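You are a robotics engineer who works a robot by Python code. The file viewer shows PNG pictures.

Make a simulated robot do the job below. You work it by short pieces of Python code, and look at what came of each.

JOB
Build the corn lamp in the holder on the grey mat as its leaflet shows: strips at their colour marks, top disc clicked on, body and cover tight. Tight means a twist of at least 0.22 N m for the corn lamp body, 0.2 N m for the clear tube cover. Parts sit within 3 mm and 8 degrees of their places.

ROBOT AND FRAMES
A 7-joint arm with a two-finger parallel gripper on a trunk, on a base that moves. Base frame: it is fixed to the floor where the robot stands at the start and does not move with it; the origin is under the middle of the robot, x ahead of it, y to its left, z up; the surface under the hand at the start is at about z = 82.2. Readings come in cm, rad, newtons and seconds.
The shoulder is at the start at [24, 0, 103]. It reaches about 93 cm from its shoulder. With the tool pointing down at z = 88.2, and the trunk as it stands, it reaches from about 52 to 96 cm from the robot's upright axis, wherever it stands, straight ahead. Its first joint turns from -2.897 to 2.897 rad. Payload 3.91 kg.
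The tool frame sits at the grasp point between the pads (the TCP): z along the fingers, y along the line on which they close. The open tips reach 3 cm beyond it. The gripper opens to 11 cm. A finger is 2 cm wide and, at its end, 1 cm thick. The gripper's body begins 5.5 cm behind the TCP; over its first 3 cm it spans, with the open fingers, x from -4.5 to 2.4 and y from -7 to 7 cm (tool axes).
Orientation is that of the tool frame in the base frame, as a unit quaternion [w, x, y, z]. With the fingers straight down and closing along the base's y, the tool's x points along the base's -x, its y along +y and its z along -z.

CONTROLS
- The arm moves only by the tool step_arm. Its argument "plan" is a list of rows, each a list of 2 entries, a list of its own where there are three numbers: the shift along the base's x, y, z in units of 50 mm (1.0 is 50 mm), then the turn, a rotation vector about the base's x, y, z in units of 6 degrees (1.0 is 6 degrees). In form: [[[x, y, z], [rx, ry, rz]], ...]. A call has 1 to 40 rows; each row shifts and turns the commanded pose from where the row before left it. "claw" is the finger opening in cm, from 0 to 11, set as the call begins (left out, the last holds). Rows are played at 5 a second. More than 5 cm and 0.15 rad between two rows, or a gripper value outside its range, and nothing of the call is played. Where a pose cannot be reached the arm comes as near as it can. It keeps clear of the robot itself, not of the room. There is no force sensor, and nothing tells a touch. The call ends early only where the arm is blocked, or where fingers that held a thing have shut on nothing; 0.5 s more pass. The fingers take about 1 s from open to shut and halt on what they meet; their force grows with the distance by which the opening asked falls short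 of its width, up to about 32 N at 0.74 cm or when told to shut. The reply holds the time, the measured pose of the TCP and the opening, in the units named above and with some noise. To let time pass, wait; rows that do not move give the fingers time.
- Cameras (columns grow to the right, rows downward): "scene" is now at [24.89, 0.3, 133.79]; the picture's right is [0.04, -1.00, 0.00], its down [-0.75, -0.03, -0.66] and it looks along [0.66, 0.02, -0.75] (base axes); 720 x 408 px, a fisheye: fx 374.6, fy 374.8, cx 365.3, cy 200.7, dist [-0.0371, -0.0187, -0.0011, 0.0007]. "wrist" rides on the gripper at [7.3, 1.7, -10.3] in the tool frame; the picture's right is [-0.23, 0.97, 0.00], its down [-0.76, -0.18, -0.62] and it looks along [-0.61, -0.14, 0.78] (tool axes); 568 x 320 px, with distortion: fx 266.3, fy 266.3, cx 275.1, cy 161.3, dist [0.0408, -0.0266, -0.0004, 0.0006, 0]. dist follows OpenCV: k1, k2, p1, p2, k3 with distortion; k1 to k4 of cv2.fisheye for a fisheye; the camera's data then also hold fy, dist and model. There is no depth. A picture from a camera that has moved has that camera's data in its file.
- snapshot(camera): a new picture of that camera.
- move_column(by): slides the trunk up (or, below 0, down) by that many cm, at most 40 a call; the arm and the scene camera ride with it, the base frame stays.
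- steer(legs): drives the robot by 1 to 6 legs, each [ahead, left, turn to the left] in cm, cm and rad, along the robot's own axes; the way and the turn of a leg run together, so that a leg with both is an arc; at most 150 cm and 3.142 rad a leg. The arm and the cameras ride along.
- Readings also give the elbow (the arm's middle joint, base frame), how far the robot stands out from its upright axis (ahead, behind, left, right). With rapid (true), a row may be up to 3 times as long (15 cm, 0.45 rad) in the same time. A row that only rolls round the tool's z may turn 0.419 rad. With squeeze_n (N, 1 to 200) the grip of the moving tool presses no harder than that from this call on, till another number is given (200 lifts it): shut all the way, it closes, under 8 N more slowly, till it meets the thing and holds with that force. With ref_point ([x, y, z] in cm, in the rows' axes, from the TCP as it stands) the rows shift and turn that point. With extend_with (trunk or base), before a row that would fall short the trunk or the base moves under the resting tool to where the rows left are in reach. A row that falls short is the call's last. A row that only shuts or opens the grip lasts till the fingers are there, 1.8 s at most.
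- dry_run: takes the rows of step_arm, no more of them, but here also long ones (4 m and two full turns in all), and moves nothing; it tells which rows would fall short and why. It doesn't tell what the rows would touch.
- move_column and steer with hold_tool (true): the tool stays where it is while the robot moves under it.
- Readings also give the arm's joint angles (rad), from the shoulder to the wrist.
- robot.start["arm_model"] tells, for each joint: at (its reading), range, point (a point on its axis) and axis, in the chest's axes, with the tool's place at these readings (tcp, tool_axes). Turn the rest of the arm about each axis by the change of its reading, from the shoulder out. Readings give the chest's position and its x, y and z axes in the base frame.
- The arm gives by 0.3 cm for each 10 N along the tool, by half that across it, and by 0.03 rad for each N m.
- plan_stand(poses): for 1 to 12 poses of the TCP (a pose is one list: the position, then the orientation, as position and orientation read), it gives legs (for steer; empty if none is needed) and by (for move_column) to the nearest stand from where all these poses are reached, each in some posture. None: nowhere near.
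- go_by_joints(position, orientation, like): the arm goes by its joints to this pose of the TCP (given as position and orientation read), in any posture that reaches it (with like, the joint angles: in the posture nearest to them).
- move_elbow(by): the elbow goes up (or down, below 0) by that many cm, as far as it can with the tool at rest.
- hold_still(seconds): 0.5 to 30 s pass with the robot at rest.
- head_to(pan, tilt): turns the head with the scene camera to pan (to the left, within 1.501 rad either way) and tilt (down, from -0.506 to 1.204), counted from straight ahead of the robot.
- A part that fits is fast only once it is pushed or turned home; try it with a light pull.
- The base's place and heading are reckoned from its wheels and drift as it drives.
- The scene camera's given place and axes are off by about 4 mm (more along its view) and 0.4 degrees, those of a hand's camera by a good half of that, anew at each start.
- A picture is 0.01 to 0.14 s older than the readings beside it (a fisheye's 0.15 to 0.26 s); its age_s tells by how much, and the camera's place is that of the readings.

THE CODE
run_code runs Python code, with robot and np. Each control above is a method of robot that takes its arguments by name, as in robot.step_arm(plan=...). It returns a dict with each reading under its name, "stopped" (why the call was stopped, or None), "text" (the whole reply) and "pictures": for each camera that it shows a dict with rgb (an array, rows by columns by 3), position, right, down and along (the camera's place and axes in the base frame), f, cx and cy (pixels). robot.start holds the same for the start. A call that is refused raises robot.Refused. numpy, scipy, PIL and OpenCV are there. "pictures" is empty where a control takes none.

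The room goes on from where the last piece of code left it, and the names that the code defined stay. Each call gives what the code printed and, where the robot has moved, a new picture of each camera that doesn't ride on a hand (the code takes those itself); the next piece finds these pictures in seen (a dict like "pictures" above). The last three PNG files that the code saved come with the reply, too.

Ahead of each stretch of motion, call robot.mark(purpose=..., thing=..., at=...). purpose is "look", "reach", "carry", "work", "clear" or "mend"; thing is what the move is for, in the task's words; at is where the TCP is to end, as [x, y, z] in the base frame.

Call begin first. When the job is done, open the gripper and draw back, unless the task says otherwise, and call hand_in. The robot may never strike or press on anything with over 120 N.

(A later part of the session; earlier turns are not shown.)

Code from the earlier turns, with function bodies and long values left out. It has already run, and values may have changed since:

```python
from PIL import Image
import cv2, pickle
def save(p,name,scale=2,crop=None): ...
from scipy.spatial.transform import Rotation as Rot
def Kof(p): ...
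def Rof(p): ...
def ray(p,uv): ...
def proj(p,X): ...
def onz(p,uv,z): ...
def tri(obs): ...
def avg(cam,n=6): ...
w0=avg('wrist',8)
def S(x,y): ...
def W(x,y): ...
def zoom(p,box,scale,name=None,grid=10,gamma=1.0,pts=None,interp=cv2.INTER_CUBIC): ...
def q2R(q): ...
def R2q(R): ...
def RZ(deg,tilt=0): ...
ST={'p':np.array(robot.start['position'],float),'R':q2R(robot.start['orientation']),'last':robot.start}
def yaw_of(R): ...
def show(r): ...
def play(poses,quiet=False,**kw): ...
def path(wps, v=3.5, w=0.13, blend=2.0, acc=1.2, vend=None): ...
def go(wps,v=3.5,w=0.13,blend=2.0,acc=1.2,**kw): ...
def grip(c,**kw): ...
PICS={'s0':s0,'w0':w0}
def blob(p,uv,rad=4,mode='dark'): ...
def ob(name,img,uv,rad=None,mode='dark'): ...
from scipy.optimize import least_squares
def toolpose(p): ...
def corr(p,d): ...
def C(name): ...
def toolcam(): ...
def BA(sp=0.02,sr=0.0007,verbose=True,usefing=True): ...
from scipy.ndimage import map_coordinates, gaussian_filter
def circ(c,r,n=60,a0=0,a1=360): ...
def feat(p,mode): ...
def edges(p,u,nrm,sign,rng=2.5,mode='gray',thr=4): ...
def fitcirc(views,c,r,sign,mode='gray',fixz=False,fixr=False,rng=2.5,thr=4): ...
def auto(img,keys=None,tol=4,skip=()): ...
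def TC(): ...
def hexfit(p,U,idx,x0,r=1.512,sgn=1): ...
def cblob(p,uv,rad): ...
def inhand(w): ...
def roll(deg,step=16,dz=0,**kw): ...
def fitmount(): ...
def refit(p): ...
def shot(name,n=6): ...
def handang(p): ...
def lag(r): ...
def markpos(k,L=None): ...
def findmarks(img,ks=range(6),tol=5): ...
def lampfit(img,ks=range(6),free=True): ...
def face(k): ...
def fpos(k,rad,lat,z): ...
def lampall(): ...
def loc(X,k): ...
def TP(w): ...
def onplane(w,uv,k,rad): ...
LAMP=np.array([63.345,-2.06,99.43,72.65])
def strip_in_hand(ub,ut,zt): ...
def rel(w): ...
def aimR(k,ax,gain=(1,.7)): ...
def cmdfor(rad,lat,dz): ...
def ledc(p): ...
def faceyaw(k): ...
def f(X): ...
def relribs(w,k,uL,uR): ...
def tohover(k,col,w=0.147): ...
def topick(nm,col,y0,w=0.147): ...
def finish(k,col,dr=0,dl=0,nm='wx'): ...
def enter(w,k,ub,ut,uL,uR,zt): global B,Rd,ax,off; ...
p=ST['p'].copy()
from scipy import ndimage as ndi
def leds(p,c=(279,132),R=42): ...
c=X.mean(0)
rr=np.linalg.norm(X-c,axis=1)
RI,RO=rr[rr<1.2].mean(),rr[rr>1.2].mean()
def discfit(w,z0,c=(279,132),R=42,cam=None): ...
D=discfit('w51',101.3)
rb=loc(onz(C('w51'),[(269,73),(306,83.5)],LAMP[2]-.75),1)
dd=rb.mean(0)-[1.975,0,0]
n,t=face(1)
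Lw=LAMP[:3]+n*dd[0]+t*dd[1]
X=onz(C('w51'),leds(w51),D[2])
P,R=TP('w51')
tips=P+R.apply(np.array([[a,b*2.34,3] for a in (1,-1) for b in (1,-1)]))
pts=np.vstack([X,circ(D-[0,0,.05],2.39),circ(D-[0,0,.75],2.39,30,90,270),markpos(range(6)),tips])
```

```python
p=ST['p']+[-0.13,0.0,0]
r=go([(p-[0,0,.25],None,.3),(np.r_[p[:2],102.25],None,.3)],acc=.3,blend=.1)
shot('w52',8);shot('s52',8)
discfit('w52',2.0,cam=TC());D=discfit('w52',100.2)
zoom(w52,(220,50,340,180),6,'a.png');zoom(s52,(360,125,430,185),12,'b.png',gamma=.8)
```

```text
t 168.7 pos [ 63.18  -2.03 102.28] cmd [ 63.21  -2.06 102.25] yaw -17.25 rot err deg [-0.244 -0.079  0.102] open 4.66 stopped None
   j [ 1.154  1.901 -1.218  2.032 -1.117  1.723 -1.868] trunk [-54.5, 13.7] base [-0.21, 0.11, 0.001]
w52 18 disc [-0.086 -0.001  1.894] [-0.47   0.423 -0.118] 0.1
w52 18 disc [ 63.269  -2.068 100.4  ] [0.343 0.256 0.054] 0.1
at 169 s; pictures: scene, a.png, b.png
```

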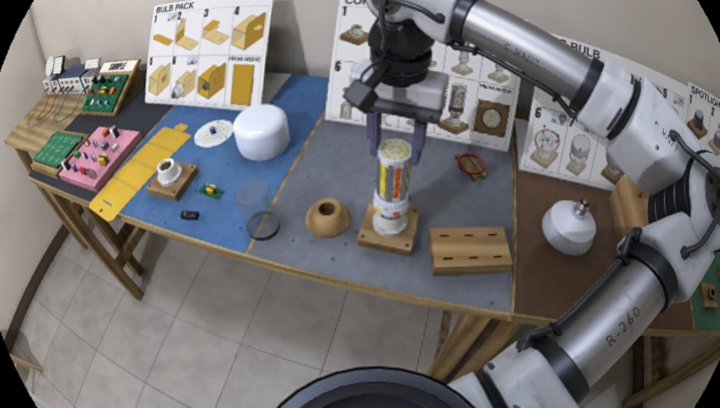

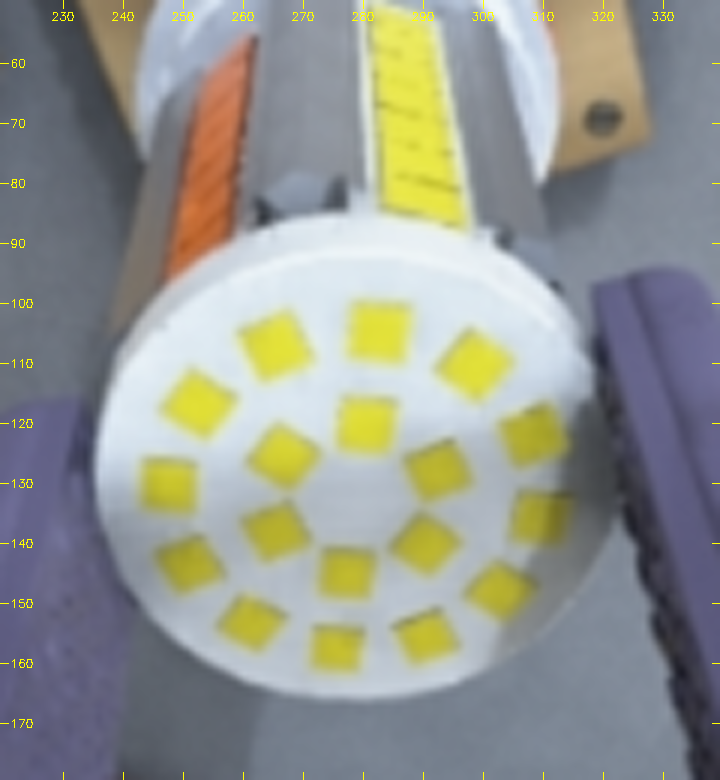

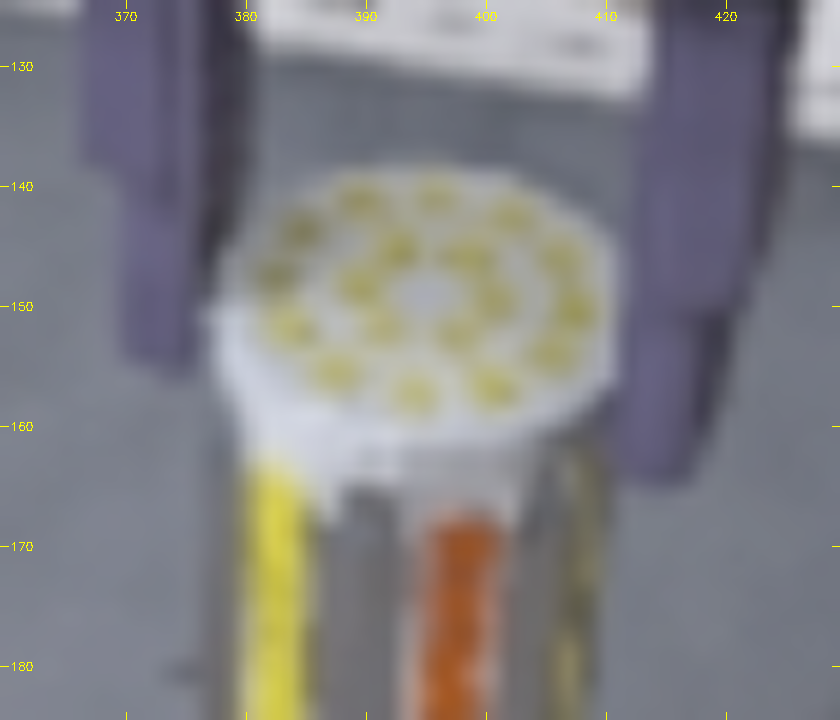

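```python
robot.mark(purpose='work',thing='top disc',at=[63.2,-2.05,102.1])
r=go([(ST['p']-[0,0,.85],None,.25)],acc=.3)
shot('w53',8);shot('s53',8)
discfit('w53',2.0,cam=TC());D=discfit('w53',100.2)
def shift(p,q,box):
    x0,y0,x1,y1=box;a=cv2.cvtColor(p['rgb'],cv2.COLOR_RGB2GRAY).astype(np.float32);b=cv2.cvtColor(q['rgb'],cv2.COLOR_RGB2GRAY).astype(np.float32)
    M=np.array([[1,0,x0],[0,1,y0]],np.float32);cc,M=cv2.findTransformECC(a[y0:y1,x0:x1],b,M,cv2.MOTION_TRANSLATION,(3,100,1e-6),None,1);return M[:,2]-[x0,y0],round(cc,3)
print('wrist strip',shift(w52,w53,(275,45,305,80)),'scene disc',shift(s52,s53,(380,137,410,160)),'scene lamp',shift(s52,s53,(372,175,415,225)))
tc=TC();q=fitcirc([('w51',125,200)],discfit('w51',101.3)-[0,0,.8],2.39,-1,fixr=True,fixz=True)
Image.fromarray(np.hstack([zoom(p,(220,30,340,170),5) for p in [w52,w53]])).save('a.png');Image.fromarray(np.hstack([zoom(p,(365,130,425,185),11,gamma=.8) for p in [s52,s53]])).save('b.png')
```

```text
t 169.8 pos [ 63.18  -2.04 102.27] cmd [ 63.21  -2.06 101.4 ] yaw -17.25 rot err deg [-0.165 -0.322  0.102] open 4.65 stopped None
   j [ 1.152  1.897 -1.22   2.032 -1.122  1.719 -1.868] trunk [-54.5, 13.7] base [-0.21, 0.11, 0.001]
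w53 18 disc [-0.088  0.002  1.887] [-0.313  0.71  -0.054] 0.11
w53 18 disc [ 63.301  -2.045 100.384] [0.387 0.267 0.069] 0.11
wrist strip (array([-0.278, -0.149]), 0.987) scene disc (array([-0.295,  0.241]), 0.985) scene lamp (array([-0.1  , -0.113]), 0.992)
w51 18 disc [ 63.415  -2.142 101.339] [ 0.311 -0.023  0.1  ] 0.1
circle [ 63.427  -2.133 100.539   2.39 ] n 60 med 0.11
at 170 s; pictures: scene, a.png, b.png
```

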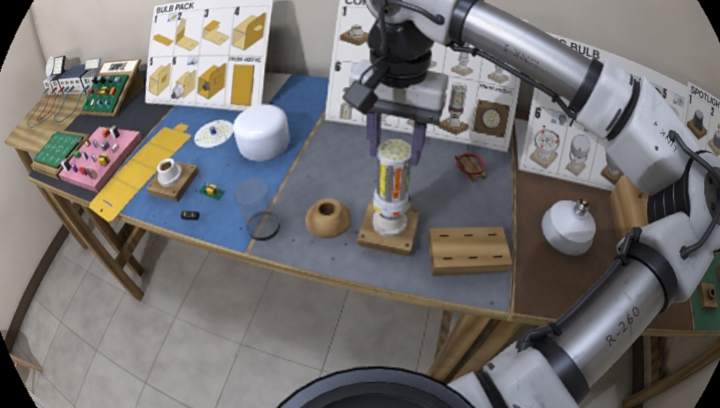

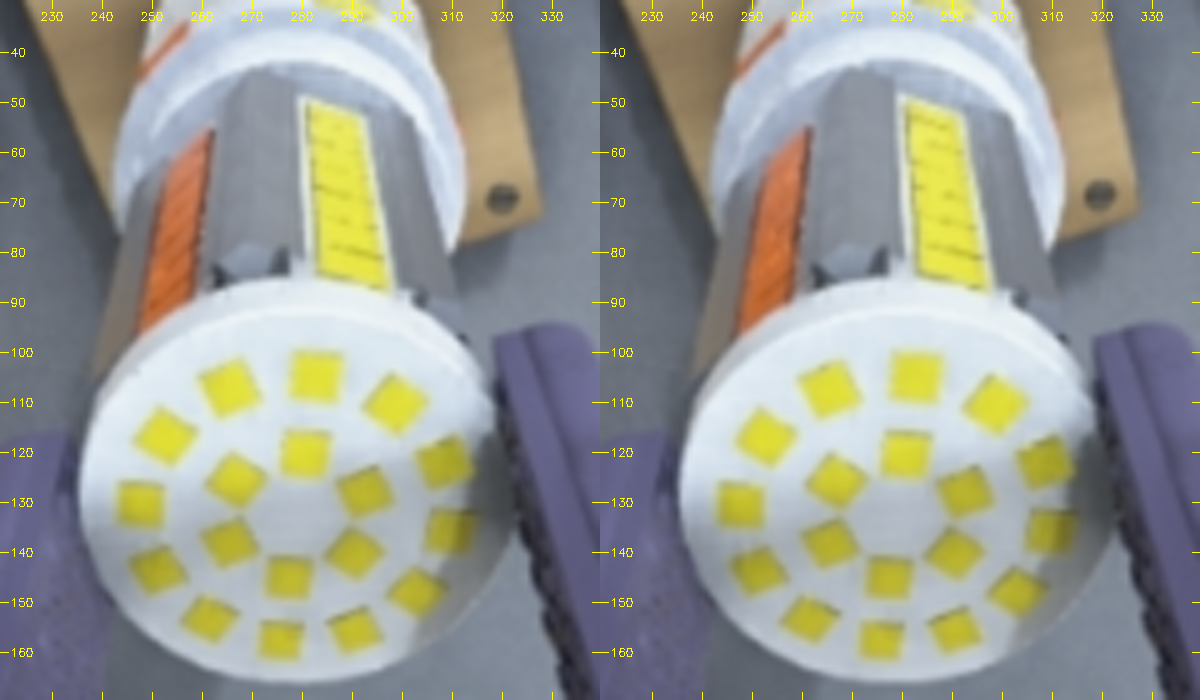

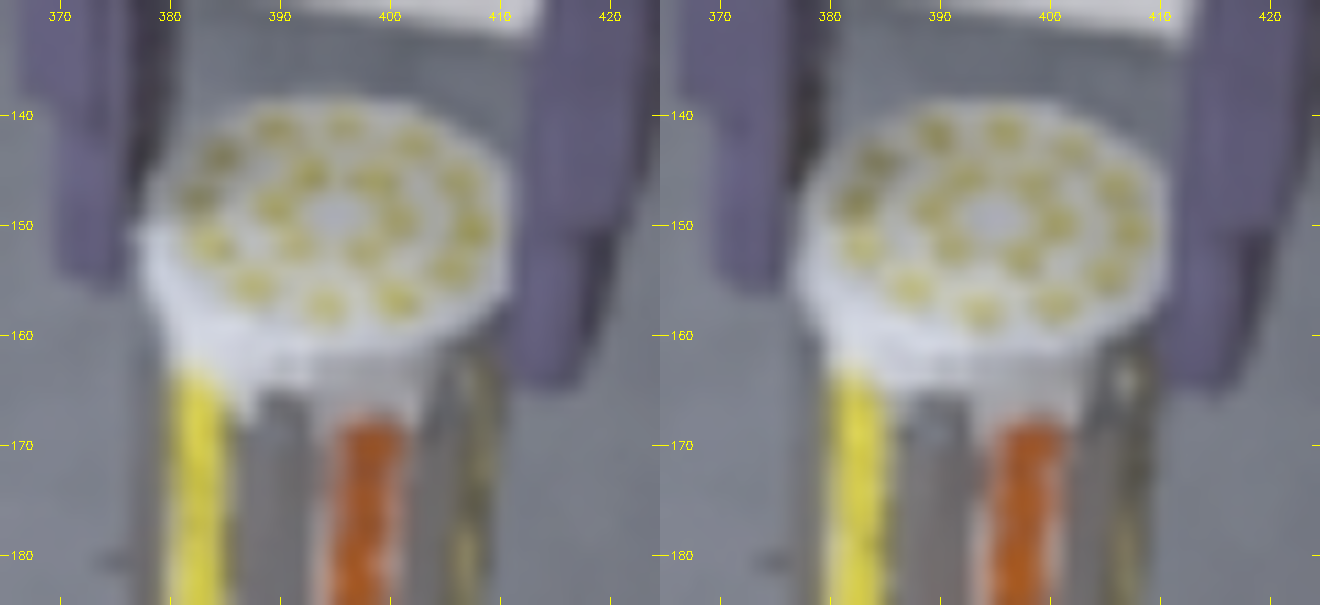

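```python
for z in [98.6,98.7,98.8,98.9]:
    X=onz(C('w53'),(269.3,82.3),z);print(z,np.linalg.norm((X-D)[:2]))
robot.mark(purpose='work',thing='top disc',at=[63.2,-2.05,102.8])
r=go([(np.r_[ST['p'][:2],102.3],None,.3)],acc=.3,claw=0,squeeze_n=2.5)
r=go([(np.r_[ST['p'][:2],102.85],None,.2)],acc=.3)
shot('w54',8);shot('s54',8)
discfit('w54',2.2,cam=TC(),c=(279,129));D=discfit('w54',100.4,c=(279,129))
print('scene disc',shift(s53,s54,(382,139,408,159)),'scene lamp',shift(s53,s54,(372,175,415,225)))
Image.fromarray(np.hstack([zoom(p,(220,30,340,170),5) for p in [w53,w54]])).save('a.png');Image.fromarray(np.hstack([zoom(p,(365,130,425,185),11,gamma=.8) for p in [s53,s54]])).save('b.png')
```

```text
98.6 2.1829041839078758
98.7 2.222670642344855
98.8 2.2624931340718226
98.9 2.3023687515825784
t 171.2 pos [ 63.32  -2.05 102.25] cmd [ 63.21  -2.06 102.3 ] yaw -17.49 rot err deg [ 0.     0.    -0.142] open 4.78 stopped None
   j [ 1.157  1.909 -1.225  2.032 -1.112  1.71  -1.871] trunk [-54.5, 13.7] base [-0.21, 0.11, 0.001]
t 172.2 pos [ 63.32  -2.06 102.74] cmd [ 63.21  -2.06 102.85] yaw -17.49 rot err deg [ 0.     0.    -0.142] open 4.77 stopped None
   j [ 1.155  1.915 -1.215  2.023 -1.101  1.719 -1.873] trunk [-54.5, 13.7] base [-0.21, 0.11, 0.001]
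w54 18 disc [-0.028  0.001  2.259] [-0.304  0.349 -0.071] 0.15
w54 18 disc [ 63.35   -2.049 100.5  ] [0.391 0.286 0.063] 0.15
scene disc (array([-0.034, -0.779]), 0.952) scene lamp (array([ 0.049, -0.469]), 0.977)
at 172 s; pictures: scene, a.png, b.png
```

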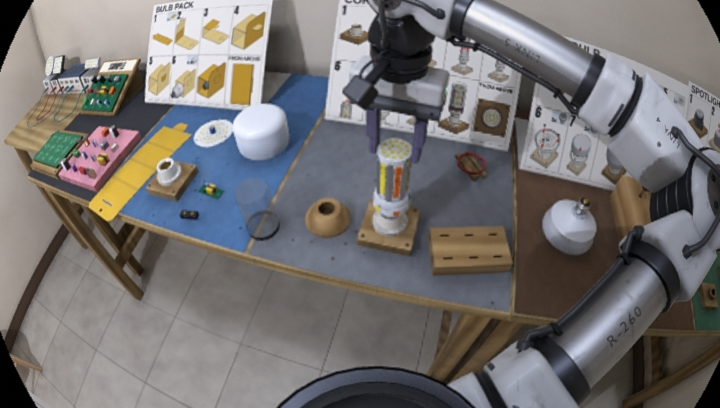

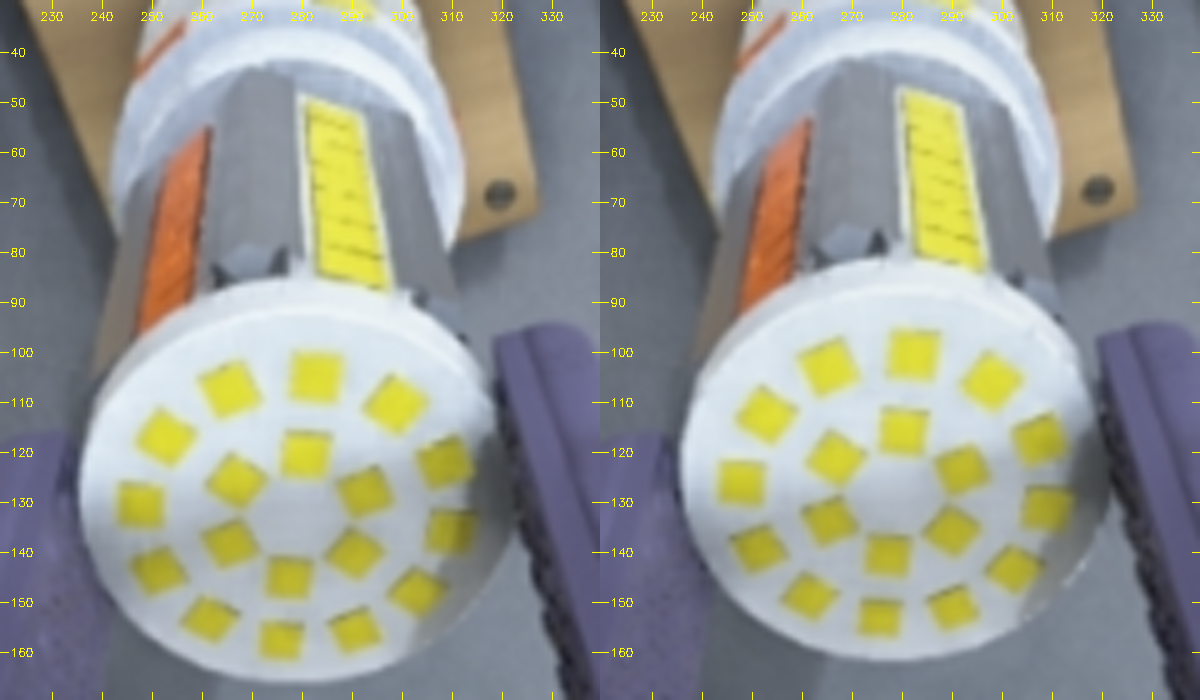

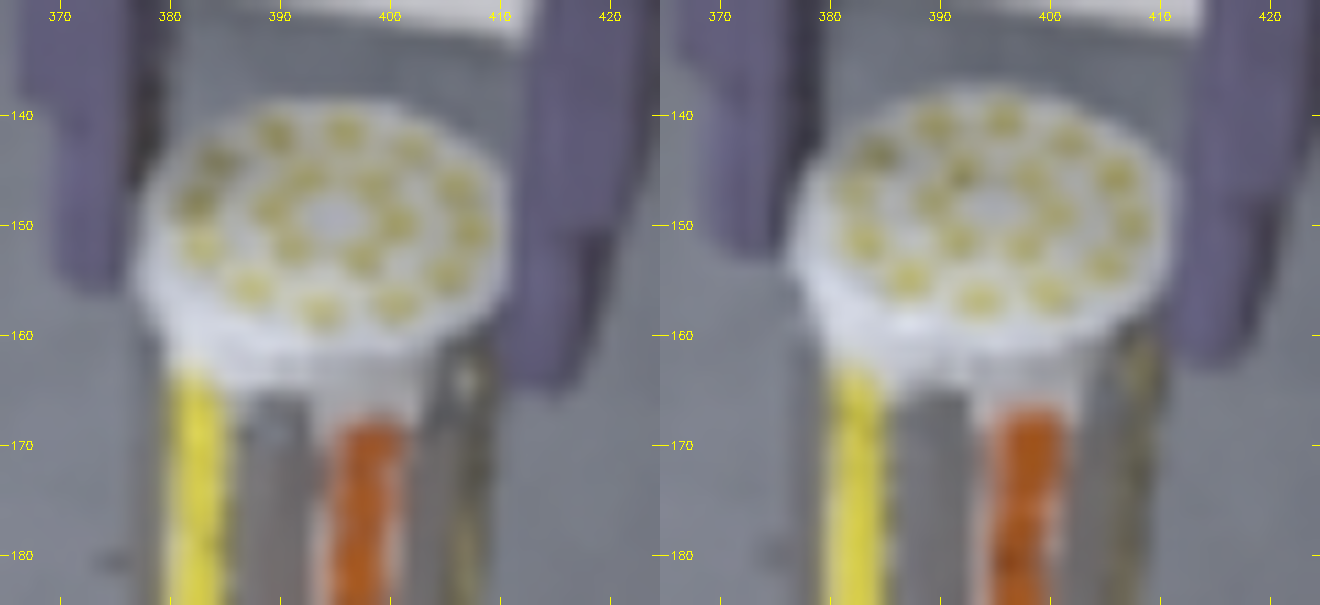

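```python
def ringfit(views,c,r,tilt=False,fixr=False,fixz=False):
    x=np.r_[c,r,0,0].astype(float);x00=x.copy()
    def pts(x,a0,a1): return x[:3]+Rot.from_rotvec([x[4],x[5],0]).apply(circ((0,0,0),x[3],60,a0,a1))
    for it in range(4):
        E=[];Wd=[]
        for v in views:
            nm,a0,a1=(v,0,360) if isinstance(v,str) else v
            p=C(nm);a=p['rgb'].astype(float);f=(a[...,0]-2*a[...,1]+a[...,2]);X=pts(x,a0,a1);u=proj(p,X);t=np.gradient(u,axis=0);n=np.c_[t[:,1],-t[:,0]];n/=np.linalg.norm(n,axis=1)[:,None]
            sc=np.linalg.norm(proj(p,X[0])-proj(p,X[0]+p['right']*.1))*10;tt=np.arange(-1,1.001,.02)*max(4,sc*.5);k=[];e=[]
            for j in range(60):
                if not(5<u[j,0]<f.shape[1]-5 and 5<u[j,1]<f.shape[0]-5): continue
                g=map_coordinates(f,[u[j,1]+n[j,1]*tt,u[j,0]+n[j,0]*tt],order=1);lo=max(g[0],g[-1])
                if g.max()-lo>25:
                    w=np.clip(g-(lo+g.max())/2,0,None);k.append(j);e.append(u[j]+n[j]*(w*tt).sum()/w.sum());Wd.append((w>0).sum()*(tt[1]-tt[0])/sc)
            if k: E.append((p,a0,a1,k,np.array(e),n[k]))
        s=least_squares(lambda x:np.r_[np.concatenate([((proj(p,pts(x,a0,a1))[k]-e)*n).sum(1) for p,a0,a1,k,e,n in E]),x[4:]*(.1 if tilt else 1e4),(x[3]-r)*(1e3 if fixr else 0),(x[2]-x00[2])*(1e3 if fixz else 0)],x,loss='cauchy',f_scale=.3);x=s.x
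    print('ring',x[:4],np.degrees(x[4:]),'n',len(s.fun),'med',np.median(abs(s.fun)).round(2),'width',np.median(Wd).round(2));return x
RG=ringfit(['w0','w1','w3','w7','w15','s0'],(77.9,-18.3,84.9),2.85,tilt=True)
Image.fromarray(np.hstack([zoom(w3,(40,50,120,135),8,pts=proj(C('w3'),circ(RG[:3],RG[3]))),zoom(w0,(232,153,288,212),11.53,pts=proj(C('w0'),circ(RG[:3],RG[3])))[:680]])).save('a.png')
zoom(w18,(0,50,90,200),7,'b.png')
print(onz(C('w3'),[(53.5,61.5),(65.5,61),(78,64.5),(89,65),(106.5,125),(97.5,125)],RG[2]-.15))
```

```text
ring [ 79.573 -18.844  83.253   2.806] [-0.026  0.005] n 274 med 0.17 width 0.61
[[ 76.581 -21.563  83.103]
 [ 75.897 -20.471  83.103]
 [ 75.645 -19.299  83.103]
 [ 75.123 -18.289  83.103]
 [ 82.003 -15.572  83.103]
 [ 82.55  -16.52   83.103]]
at 172 s; pictures: a.png, b.png
```

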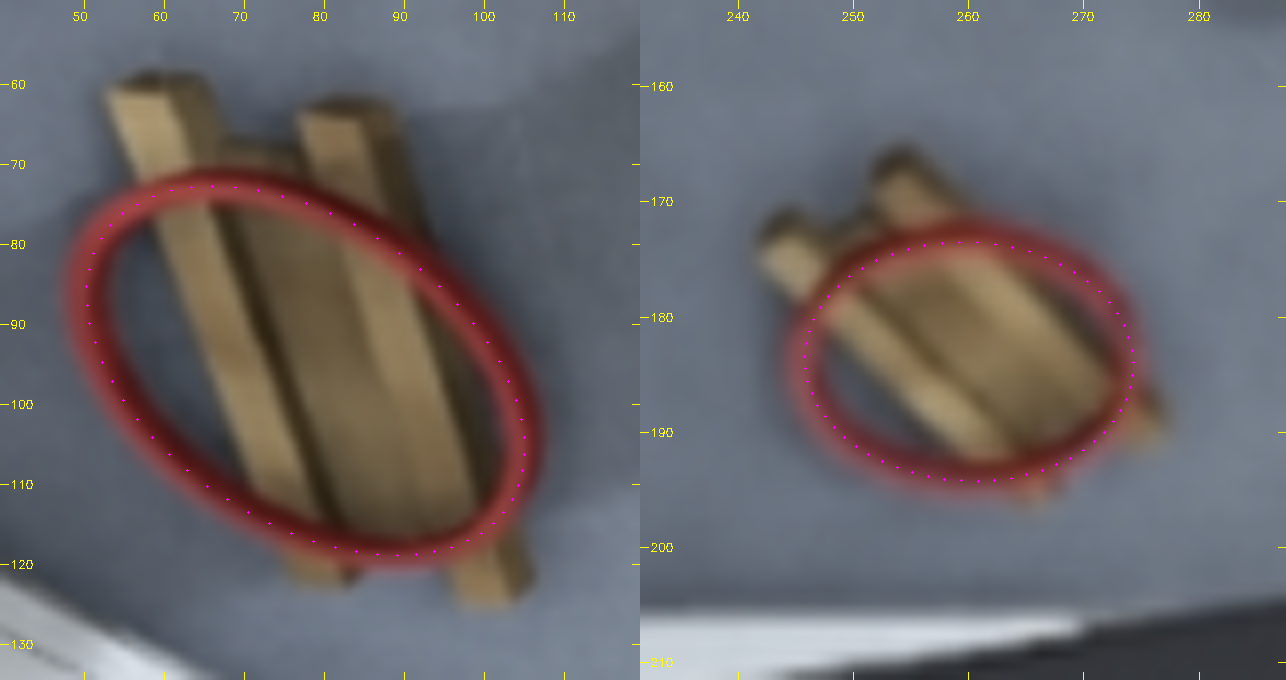

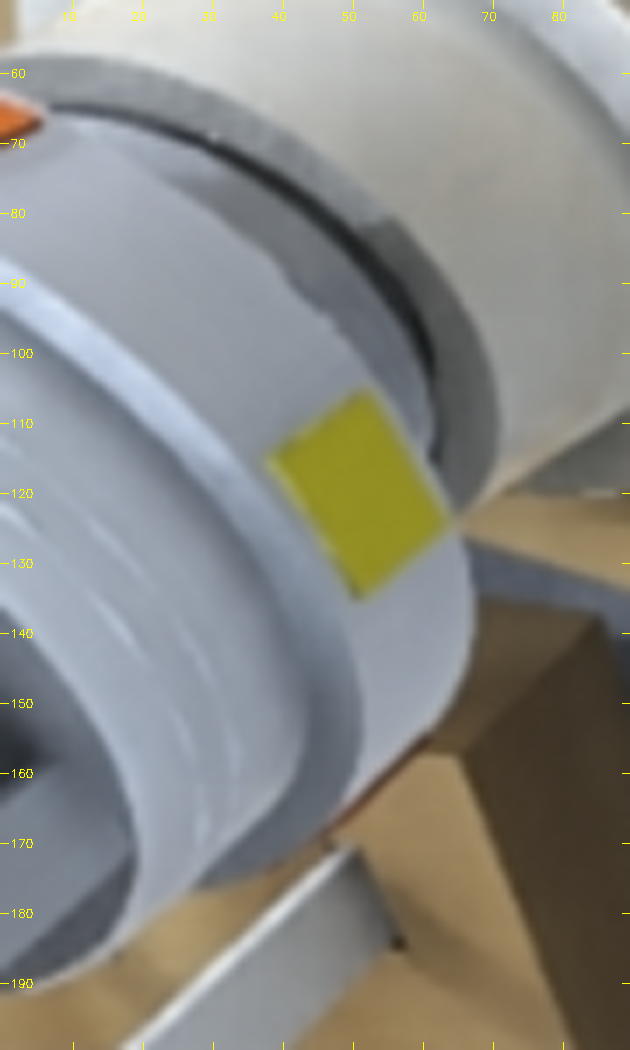

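```python
robot.mark(purpose='clear',thing='top disc',at=[63.3,-2.05,105.5])
grip(7.4,quiet=True,squeeze_n=200)
p=ST['p'].copy()
robot.mark(purpose='reach',thing='red ring',at=[79.57,-18.84,85.8])
r=go([(p+[0,0,2.6],RZ(-16)),((72,-11,105),RZ(-5)),((79.57,-18.84,98),RZ(6)),((79.57,-18.84,88.5),None),((79.57,-18.84,85.8),None,1.3)],blend=2.2)
shot('w55',8)
P,R=TP('w55');x=ringfit(['w55'],RG[:3],RG[3],fixr=True);print(P,R.inv().apply(x[:3]-P))
zoom(w55,(150,30,410,220),4.5,'a.png',grid=20,pts=proj(C('w55'),circ(x[:3],x[3])))
```

```text
t 176.7 pos [ 79.71 -18.73  85.72] cmd [ 79.57 -18.84  85.8 ] yaw 5.84 rot err deg [ 0.006 -0.114 -0.155] open 7.37 stopped None
   j [ 1.047  1.599 -1.517  1.44  -1.552  1.625 -2.848] trunk [-54.5, 13.7] base [-0.21, 0.11, 0.001]
ring [ 79.702 -18.774  83.202   2.806] [ 0. -0.] n 64 med 0.11 width 0.44
[ 79.689 -18.742  85.704] [-0.006 -0.032  2.502]
at 177 s; pictures: scene, a.png
```

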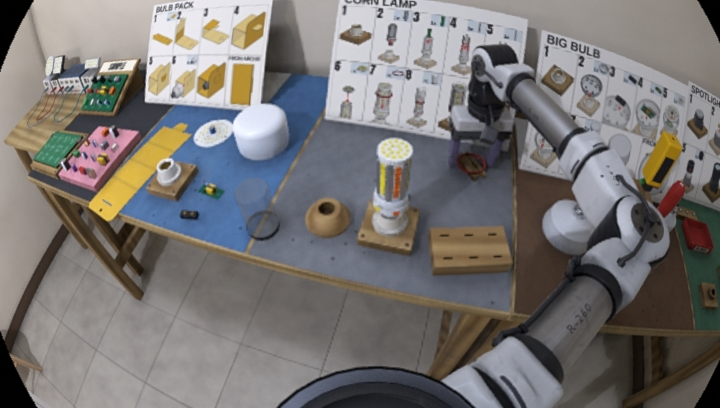

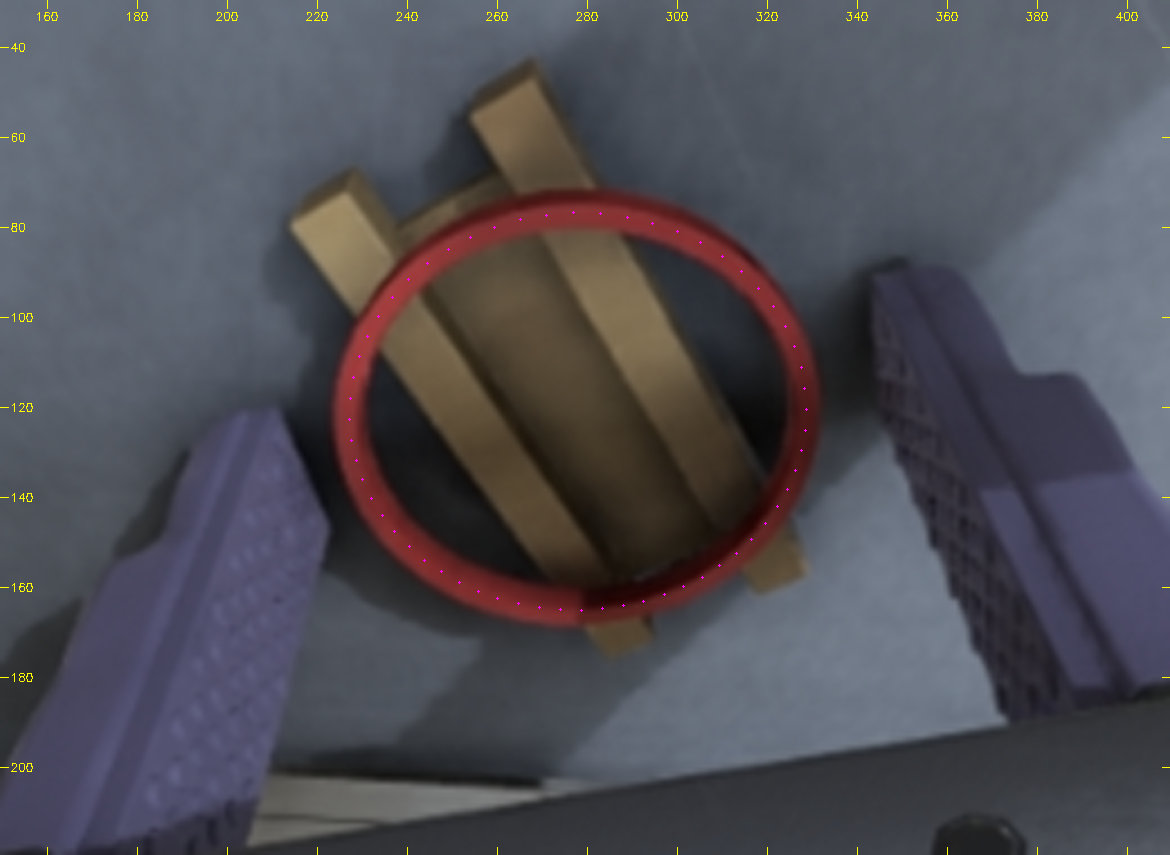

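```python
grip(0,squeeze_n=9)
assert 5.7<ST['last']['opening']<6.1
p=ST['p'].copy()
robot.mark(purpose='carry',thing='red ring',at=[63.34,-2.06,95.4])
r=go([(p+[0,0,3],None,1.8),(np.r_[p[:2]+[-1,1],99],RZ(4)),((71,-10,105.5),RZ(-6)),((63.34,-2.06,105.5),RZ(-17.35)),((63.34,-2.06,103.5),None,1.0)],blend=2.0)
shot('w56',10);shot('s56',10)
P,R=TP('w56');x=ringfit(['w56'],P-[0,0,2.5],RG[3],fixr=True,tilt=True);print(P,R.inv().apply(x[:3]-P));D=discfit('w56',100.45,c=(279,122),R=38)
zoom(w56,(205,30,355,185),6,'a.png',grid=20);zoom(s56,(360,120,430,185),11,'b.png',gamma=.8)
```

```text
t 178.3 pos [ 79.71 -18.73  85.72] cmd [ 79.57 -18.84  85.8 ] yaw 5.84 rot err deg [ 0.012 -0.229 -0.155] open 5.85 stopped None
   j [ 1.047  1.599 -1.517  1.44  -1.552  1.625 -2.848] trunk [-54.5, 13.7] base [-0.21, 0.11, 0.001]
t 181.9 pos [ 63.34  -2.1  103.38] cmd [ 63.34  -2.06 103.5 ] yaw -17.36 rot err deg [-0.061  0.357 -0.012] open 5.83 stopped None
   j [ 1.15   1.922 -1.203  2.005 -1.091  1.737 -1.878] trunk [-54.5, 13.7] base [-0.21, 0.11, 0.001]
ring [ 63.363  -2.081 100.79    2.806] [-0.182 -0.848] n 61 med 0.13 width 0.45
[ 63.353  -2.064 103.396] [-0.025 -0.007  2.606]
w56 18 disc [ 63.344  -2.076 100.368] [ 0.063  0.365 -0.026] 0.07
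at 182 s; pictures: scene, a.png, b.png
```

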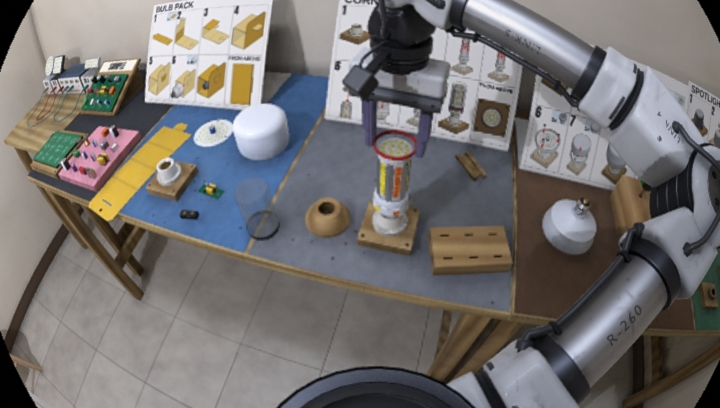

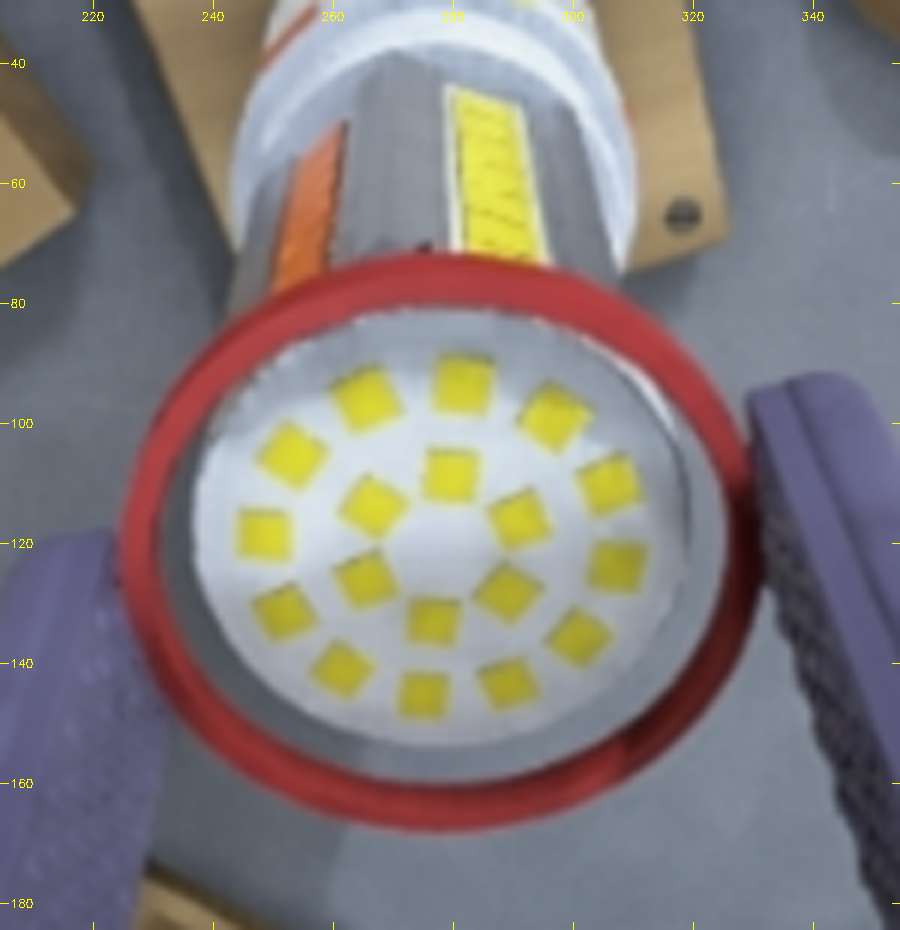

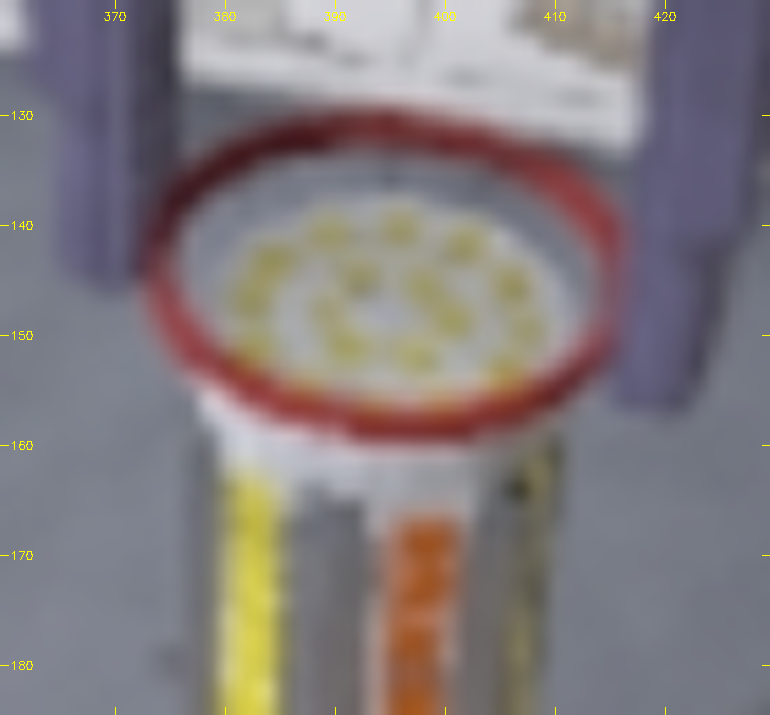

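```python
r=go([(ST['p']-[0,0,1.6],None,.5)],acc=.3)
shot('w57',10);shot('s57',10)
def ringstate(w,disc=True):
    P,R=TP(w);x=ringfit([w],P-[0,0,2.55],RG[3],fixr=True,tilt=True);print('tool',P,'ring in hand',R.inv().apply(x[:3]-P),'nominal ring',P+R.apply([-0.0,-0.005,2.56]))
    if disc:
        c=proj(C(w),[63.34,-2.07,100.4]);rr=np.linalg.norm(proj(C(w),circ([63.34,-2.07,100.4],2.25,12))-c,axis=1).max();return discfit(w,100.4,c=c,R=rr)
D=ringstate('w57')
zoom(w57,(205,30,355,195),6,'a.png',grid=20);zoom(s57,(360,120,430,195),10,'b.png',gamma=.8)
```

```text
t 183.1 pos [ 63.48  -2.05 101.88] cmd [ 63.34  -2.06 101.9 ] yaw -17.36 rot err deg [-0.061  0.357 -0.012] open 5.83 stopped None
   j [ 1.152  1.902 -1.227  2.026 -1.117  1.716 -1.874] trunk [-54.5, 13.7] base [-0.21, 0.11, 0.001]
ring [63.452 -2.018 99.576  2.806] [-3.779 -3.91 ] n 33 med 0.08 width 0.43
tool [ 63.49   -2.024 101.911] ring in hand [ 0.025 -0.002  2.335] nominal ring [63.474 -2.029 99.351]
w57 18 disc [ 63.417  -1.976 100.401] [0.141 0.194 0.023] 0.19
at 183 s; pictures: scene, a.png, b.png
```

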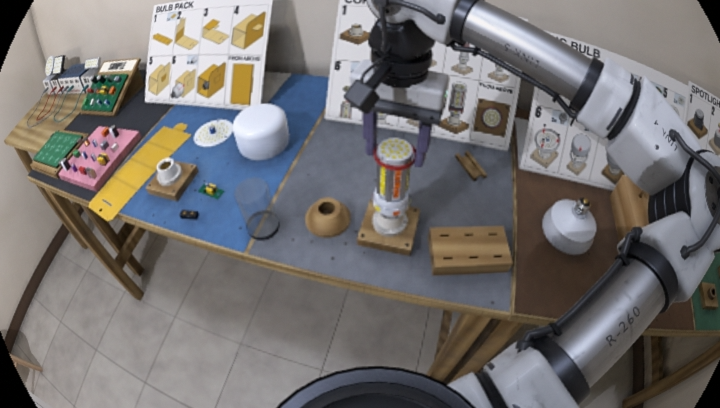

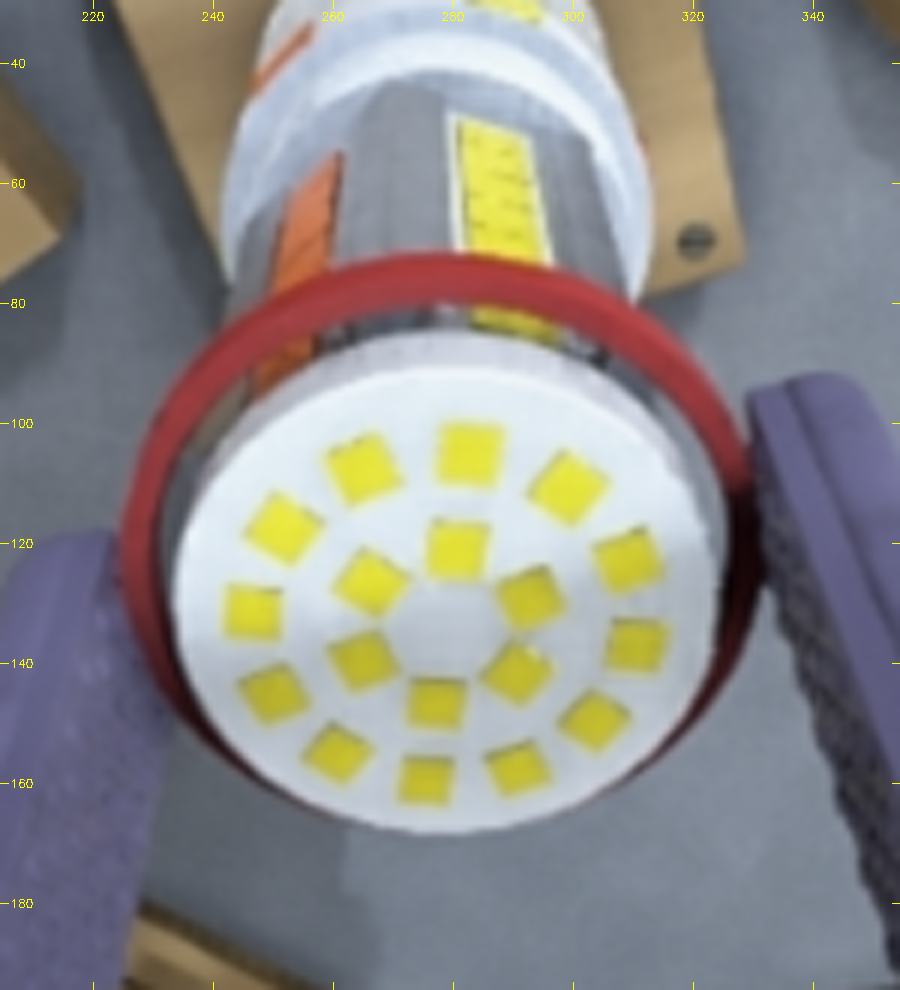

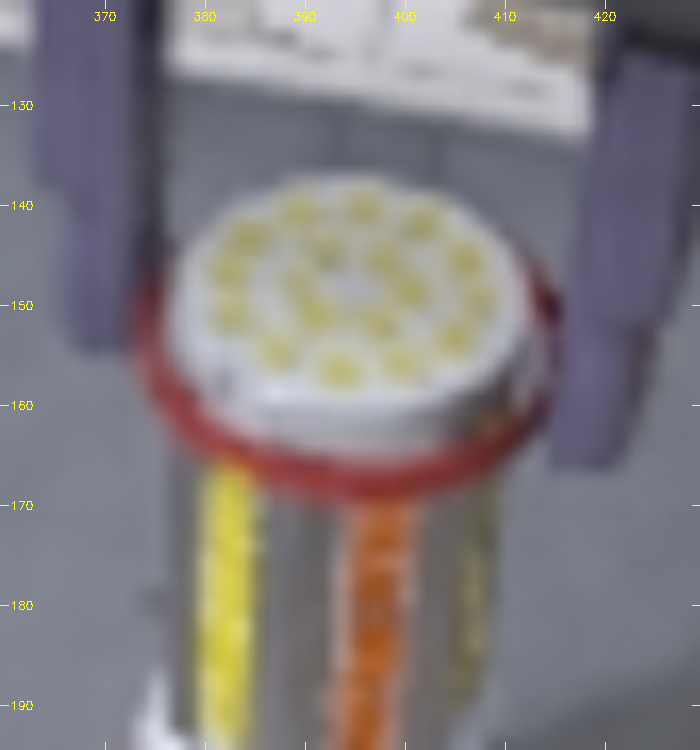

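```python
p=ST['p']+[-0.06,0.04,0]
r=go([(p-[0,0,.15],None,.2),(p-[0,0,1.2],None,.3)],acc=.3,blend=.05)
shot('w58',8);shot('s58',8)
print('ring shift',shift(w57,w58,(255,68,300,80)));D=ringstate('w58')
zoom(w58,(205,30,355,205),5,'a.png',grid=20);zoom(s58,(360,120,430,195),9,'b.png',gamma=.8)
```

```text
t 184.5 pos [ 63.43  -2.22 100.64] cmd [ 63.28  -2.02 100.7 ] yaw -17.36 rot err deg [-0.061  0.357 -0.012] open 5.83 stopped None
   j [ 1.157  1.887 -1.248  2.049 -1.136  1.7   -1.868] trunk [-54.5, 13.7] base [-0.21, 0.11, 0.001]
ring shift (array([1.272, 0.053]), 0.982)
ring [63.36  -2.232 98.042  2.806] [-2.362  0.895] n 34 med 0.14 width 0.44
tool [ 63.384  -2.214 100.641] ring in hand [ 0.004 -0.018  2.599] nominal ring [63.368 -2.221 98.081]
w58 18 disc [ 63.402  -2.128 100.37 ] [ 0.075  0.353 -0.021] 0.1
at 185 s; pictures: scene, a.png, b.png
```

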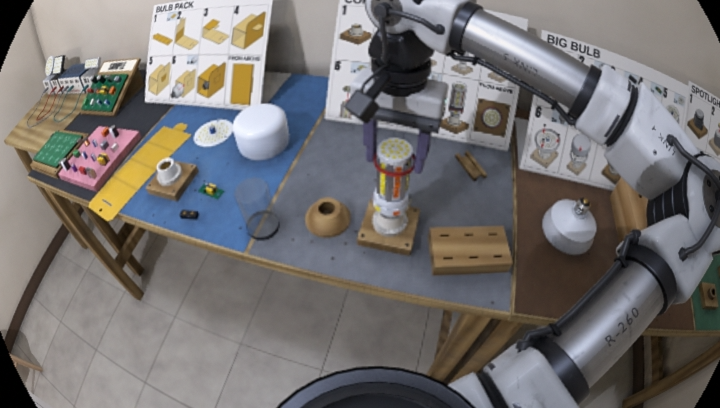

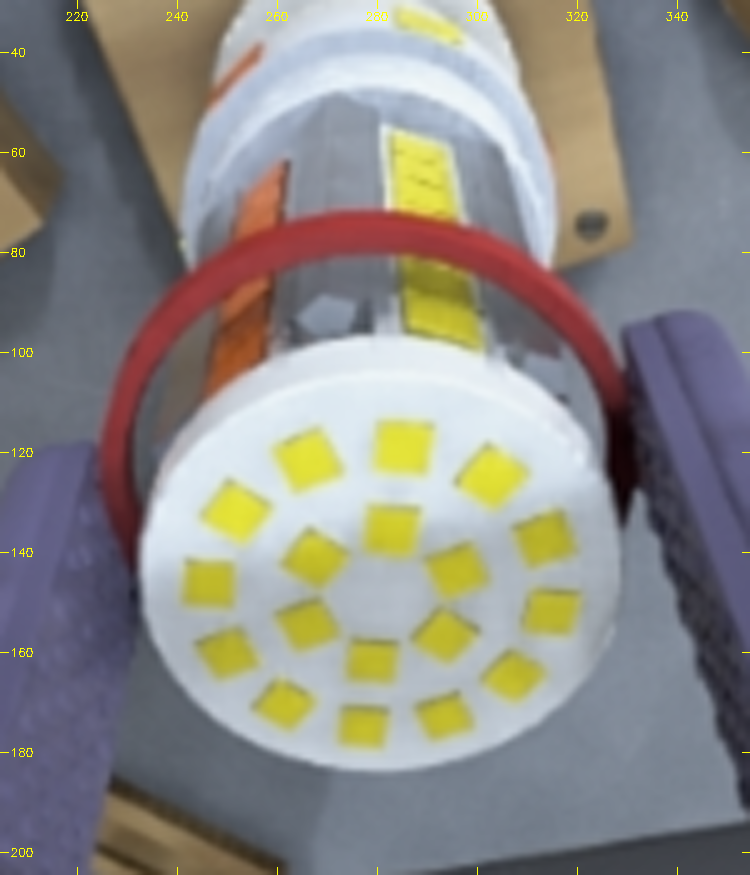

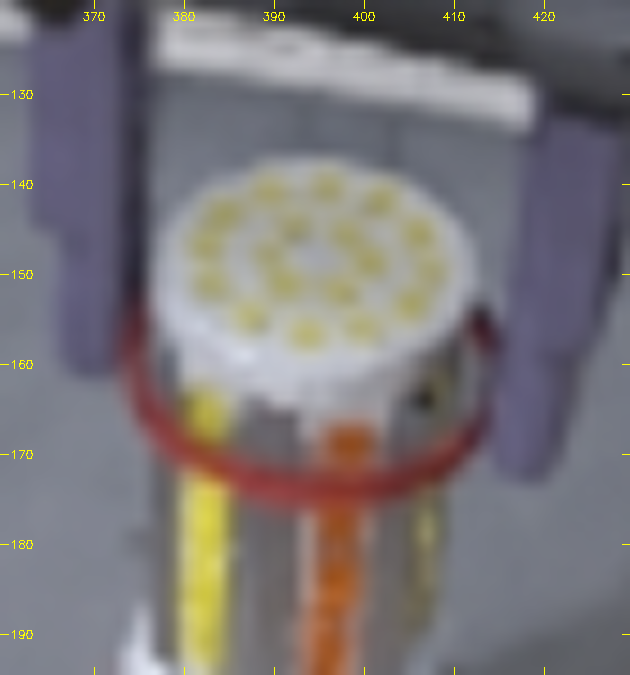

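```python
p=ST['p']+[0.02,0.08,0]
r=go([(p-[0,0,.5],None,.5),(np.r_[p[:2],95.3],None,.9)],acc=.35,blend=.1)
shot('w59',8);shot('s59',8)
ringstate('w59',False);col=fitcirc([('w59',110,215)],LAMP[:3]-[0,0,8.9],2.95,0,fixr=True)
zoom(w59,(205,30,355,205),5,'a.png',grid=20);zoom(s59,(355,160,430,240),10,'b.png',gamma=.8)
```

```text
t 186.5 pos [63.39 -2.13 95.44] cmd [63.3  -1.94 95.3 ] yaw -17.36 rot err deg [-0.061  0.357 -0.012] open 5.83 stopped None
   j [ 1.157  1.824 -1.344  2.114 -1.234  1.63  -1.843] trunk [-54.5, 13.7] base [-0.21, 0.11, 0.001]
ring [63.334 -2.069 93.077  2.806] [-3.225 -2.36 ] n 31 med 0.06 width 0.44
tool [63.374 -2.071 95.448] ring in hand [ 0.027 -0.004  2.372] nominal ring [63.358 -2.078 92.888]
circle [62.771 -1.602 93.348  2.95 ] n 49 med 0.21
at 187 s; pictures: scene, a.png, b.png
```

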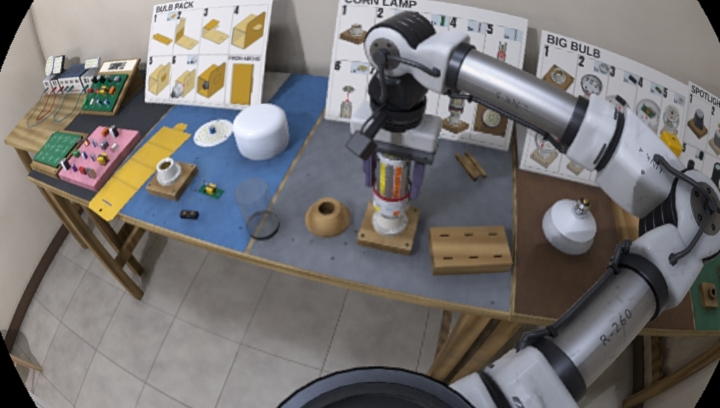

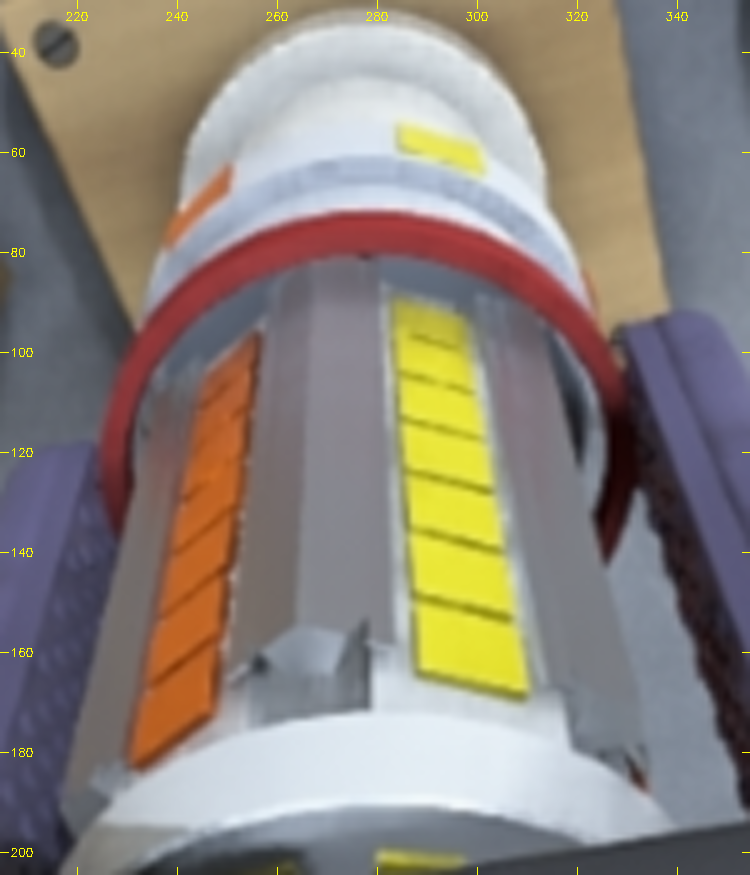

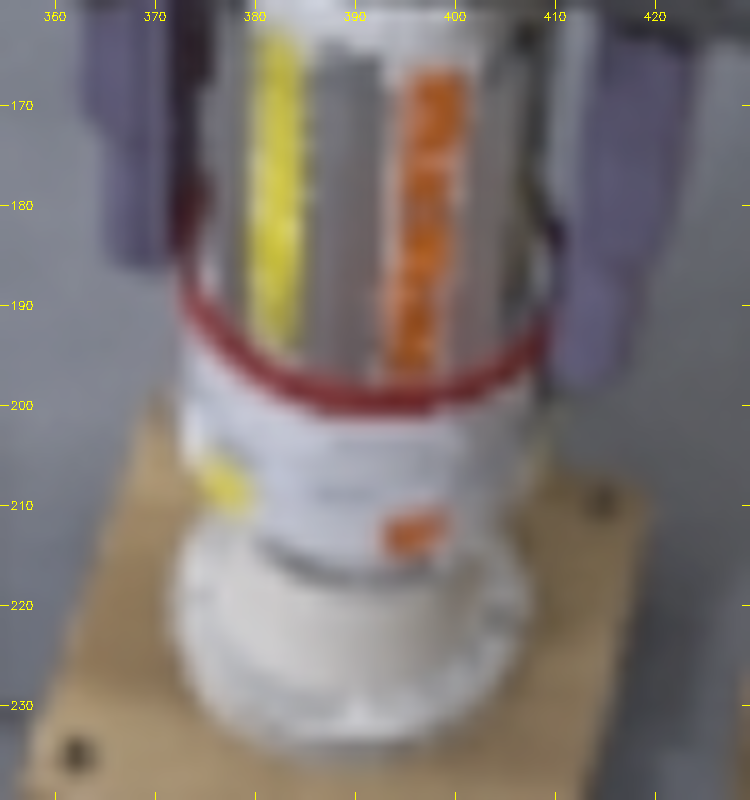

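```python
robot.mark(purpose='clear',thing='red ring',at=list(ST['p']))
grip(7.6,squeeze_n=200)
shot('w60',8);shot('s60',8)
x=ringfit([('w60',100,225),('s60',110,250)],(63.32,-2.05,90.9),RG[3],fixr=True,tilt=True)
zoom(w60,(205,30,355,160),6,'a.png',grid=20);zoom(s60,(355,160,430,240),10,'b.png',gamma=.8)
Image.fromarray(np.hstack([zoom(s60,(225,165,295,250),8),zoom(w42,(35,20,150,105),8)])).save('c.png')
```

```text
t 187.3 pos [63.39 -2.14 95.42] cmd [63.3  -1.94 95.3 ] yaw -17.36 rot err deg [-0.061  0.357 -0.012] open 7.62 stopped None
   j [ 1.157  1.824 -1.344  2.115 -1.234  1.63  -1.843] trunk [-54.5, 13.7] base [-0.21, 0.11, 0.001]
ring [63.397 -2.128 90.839  2.806] [-1.591 -1.655] n 111 med 0.18 width 0.44
at 187 s; pictures: scene, a.png, b.png, c.png
```

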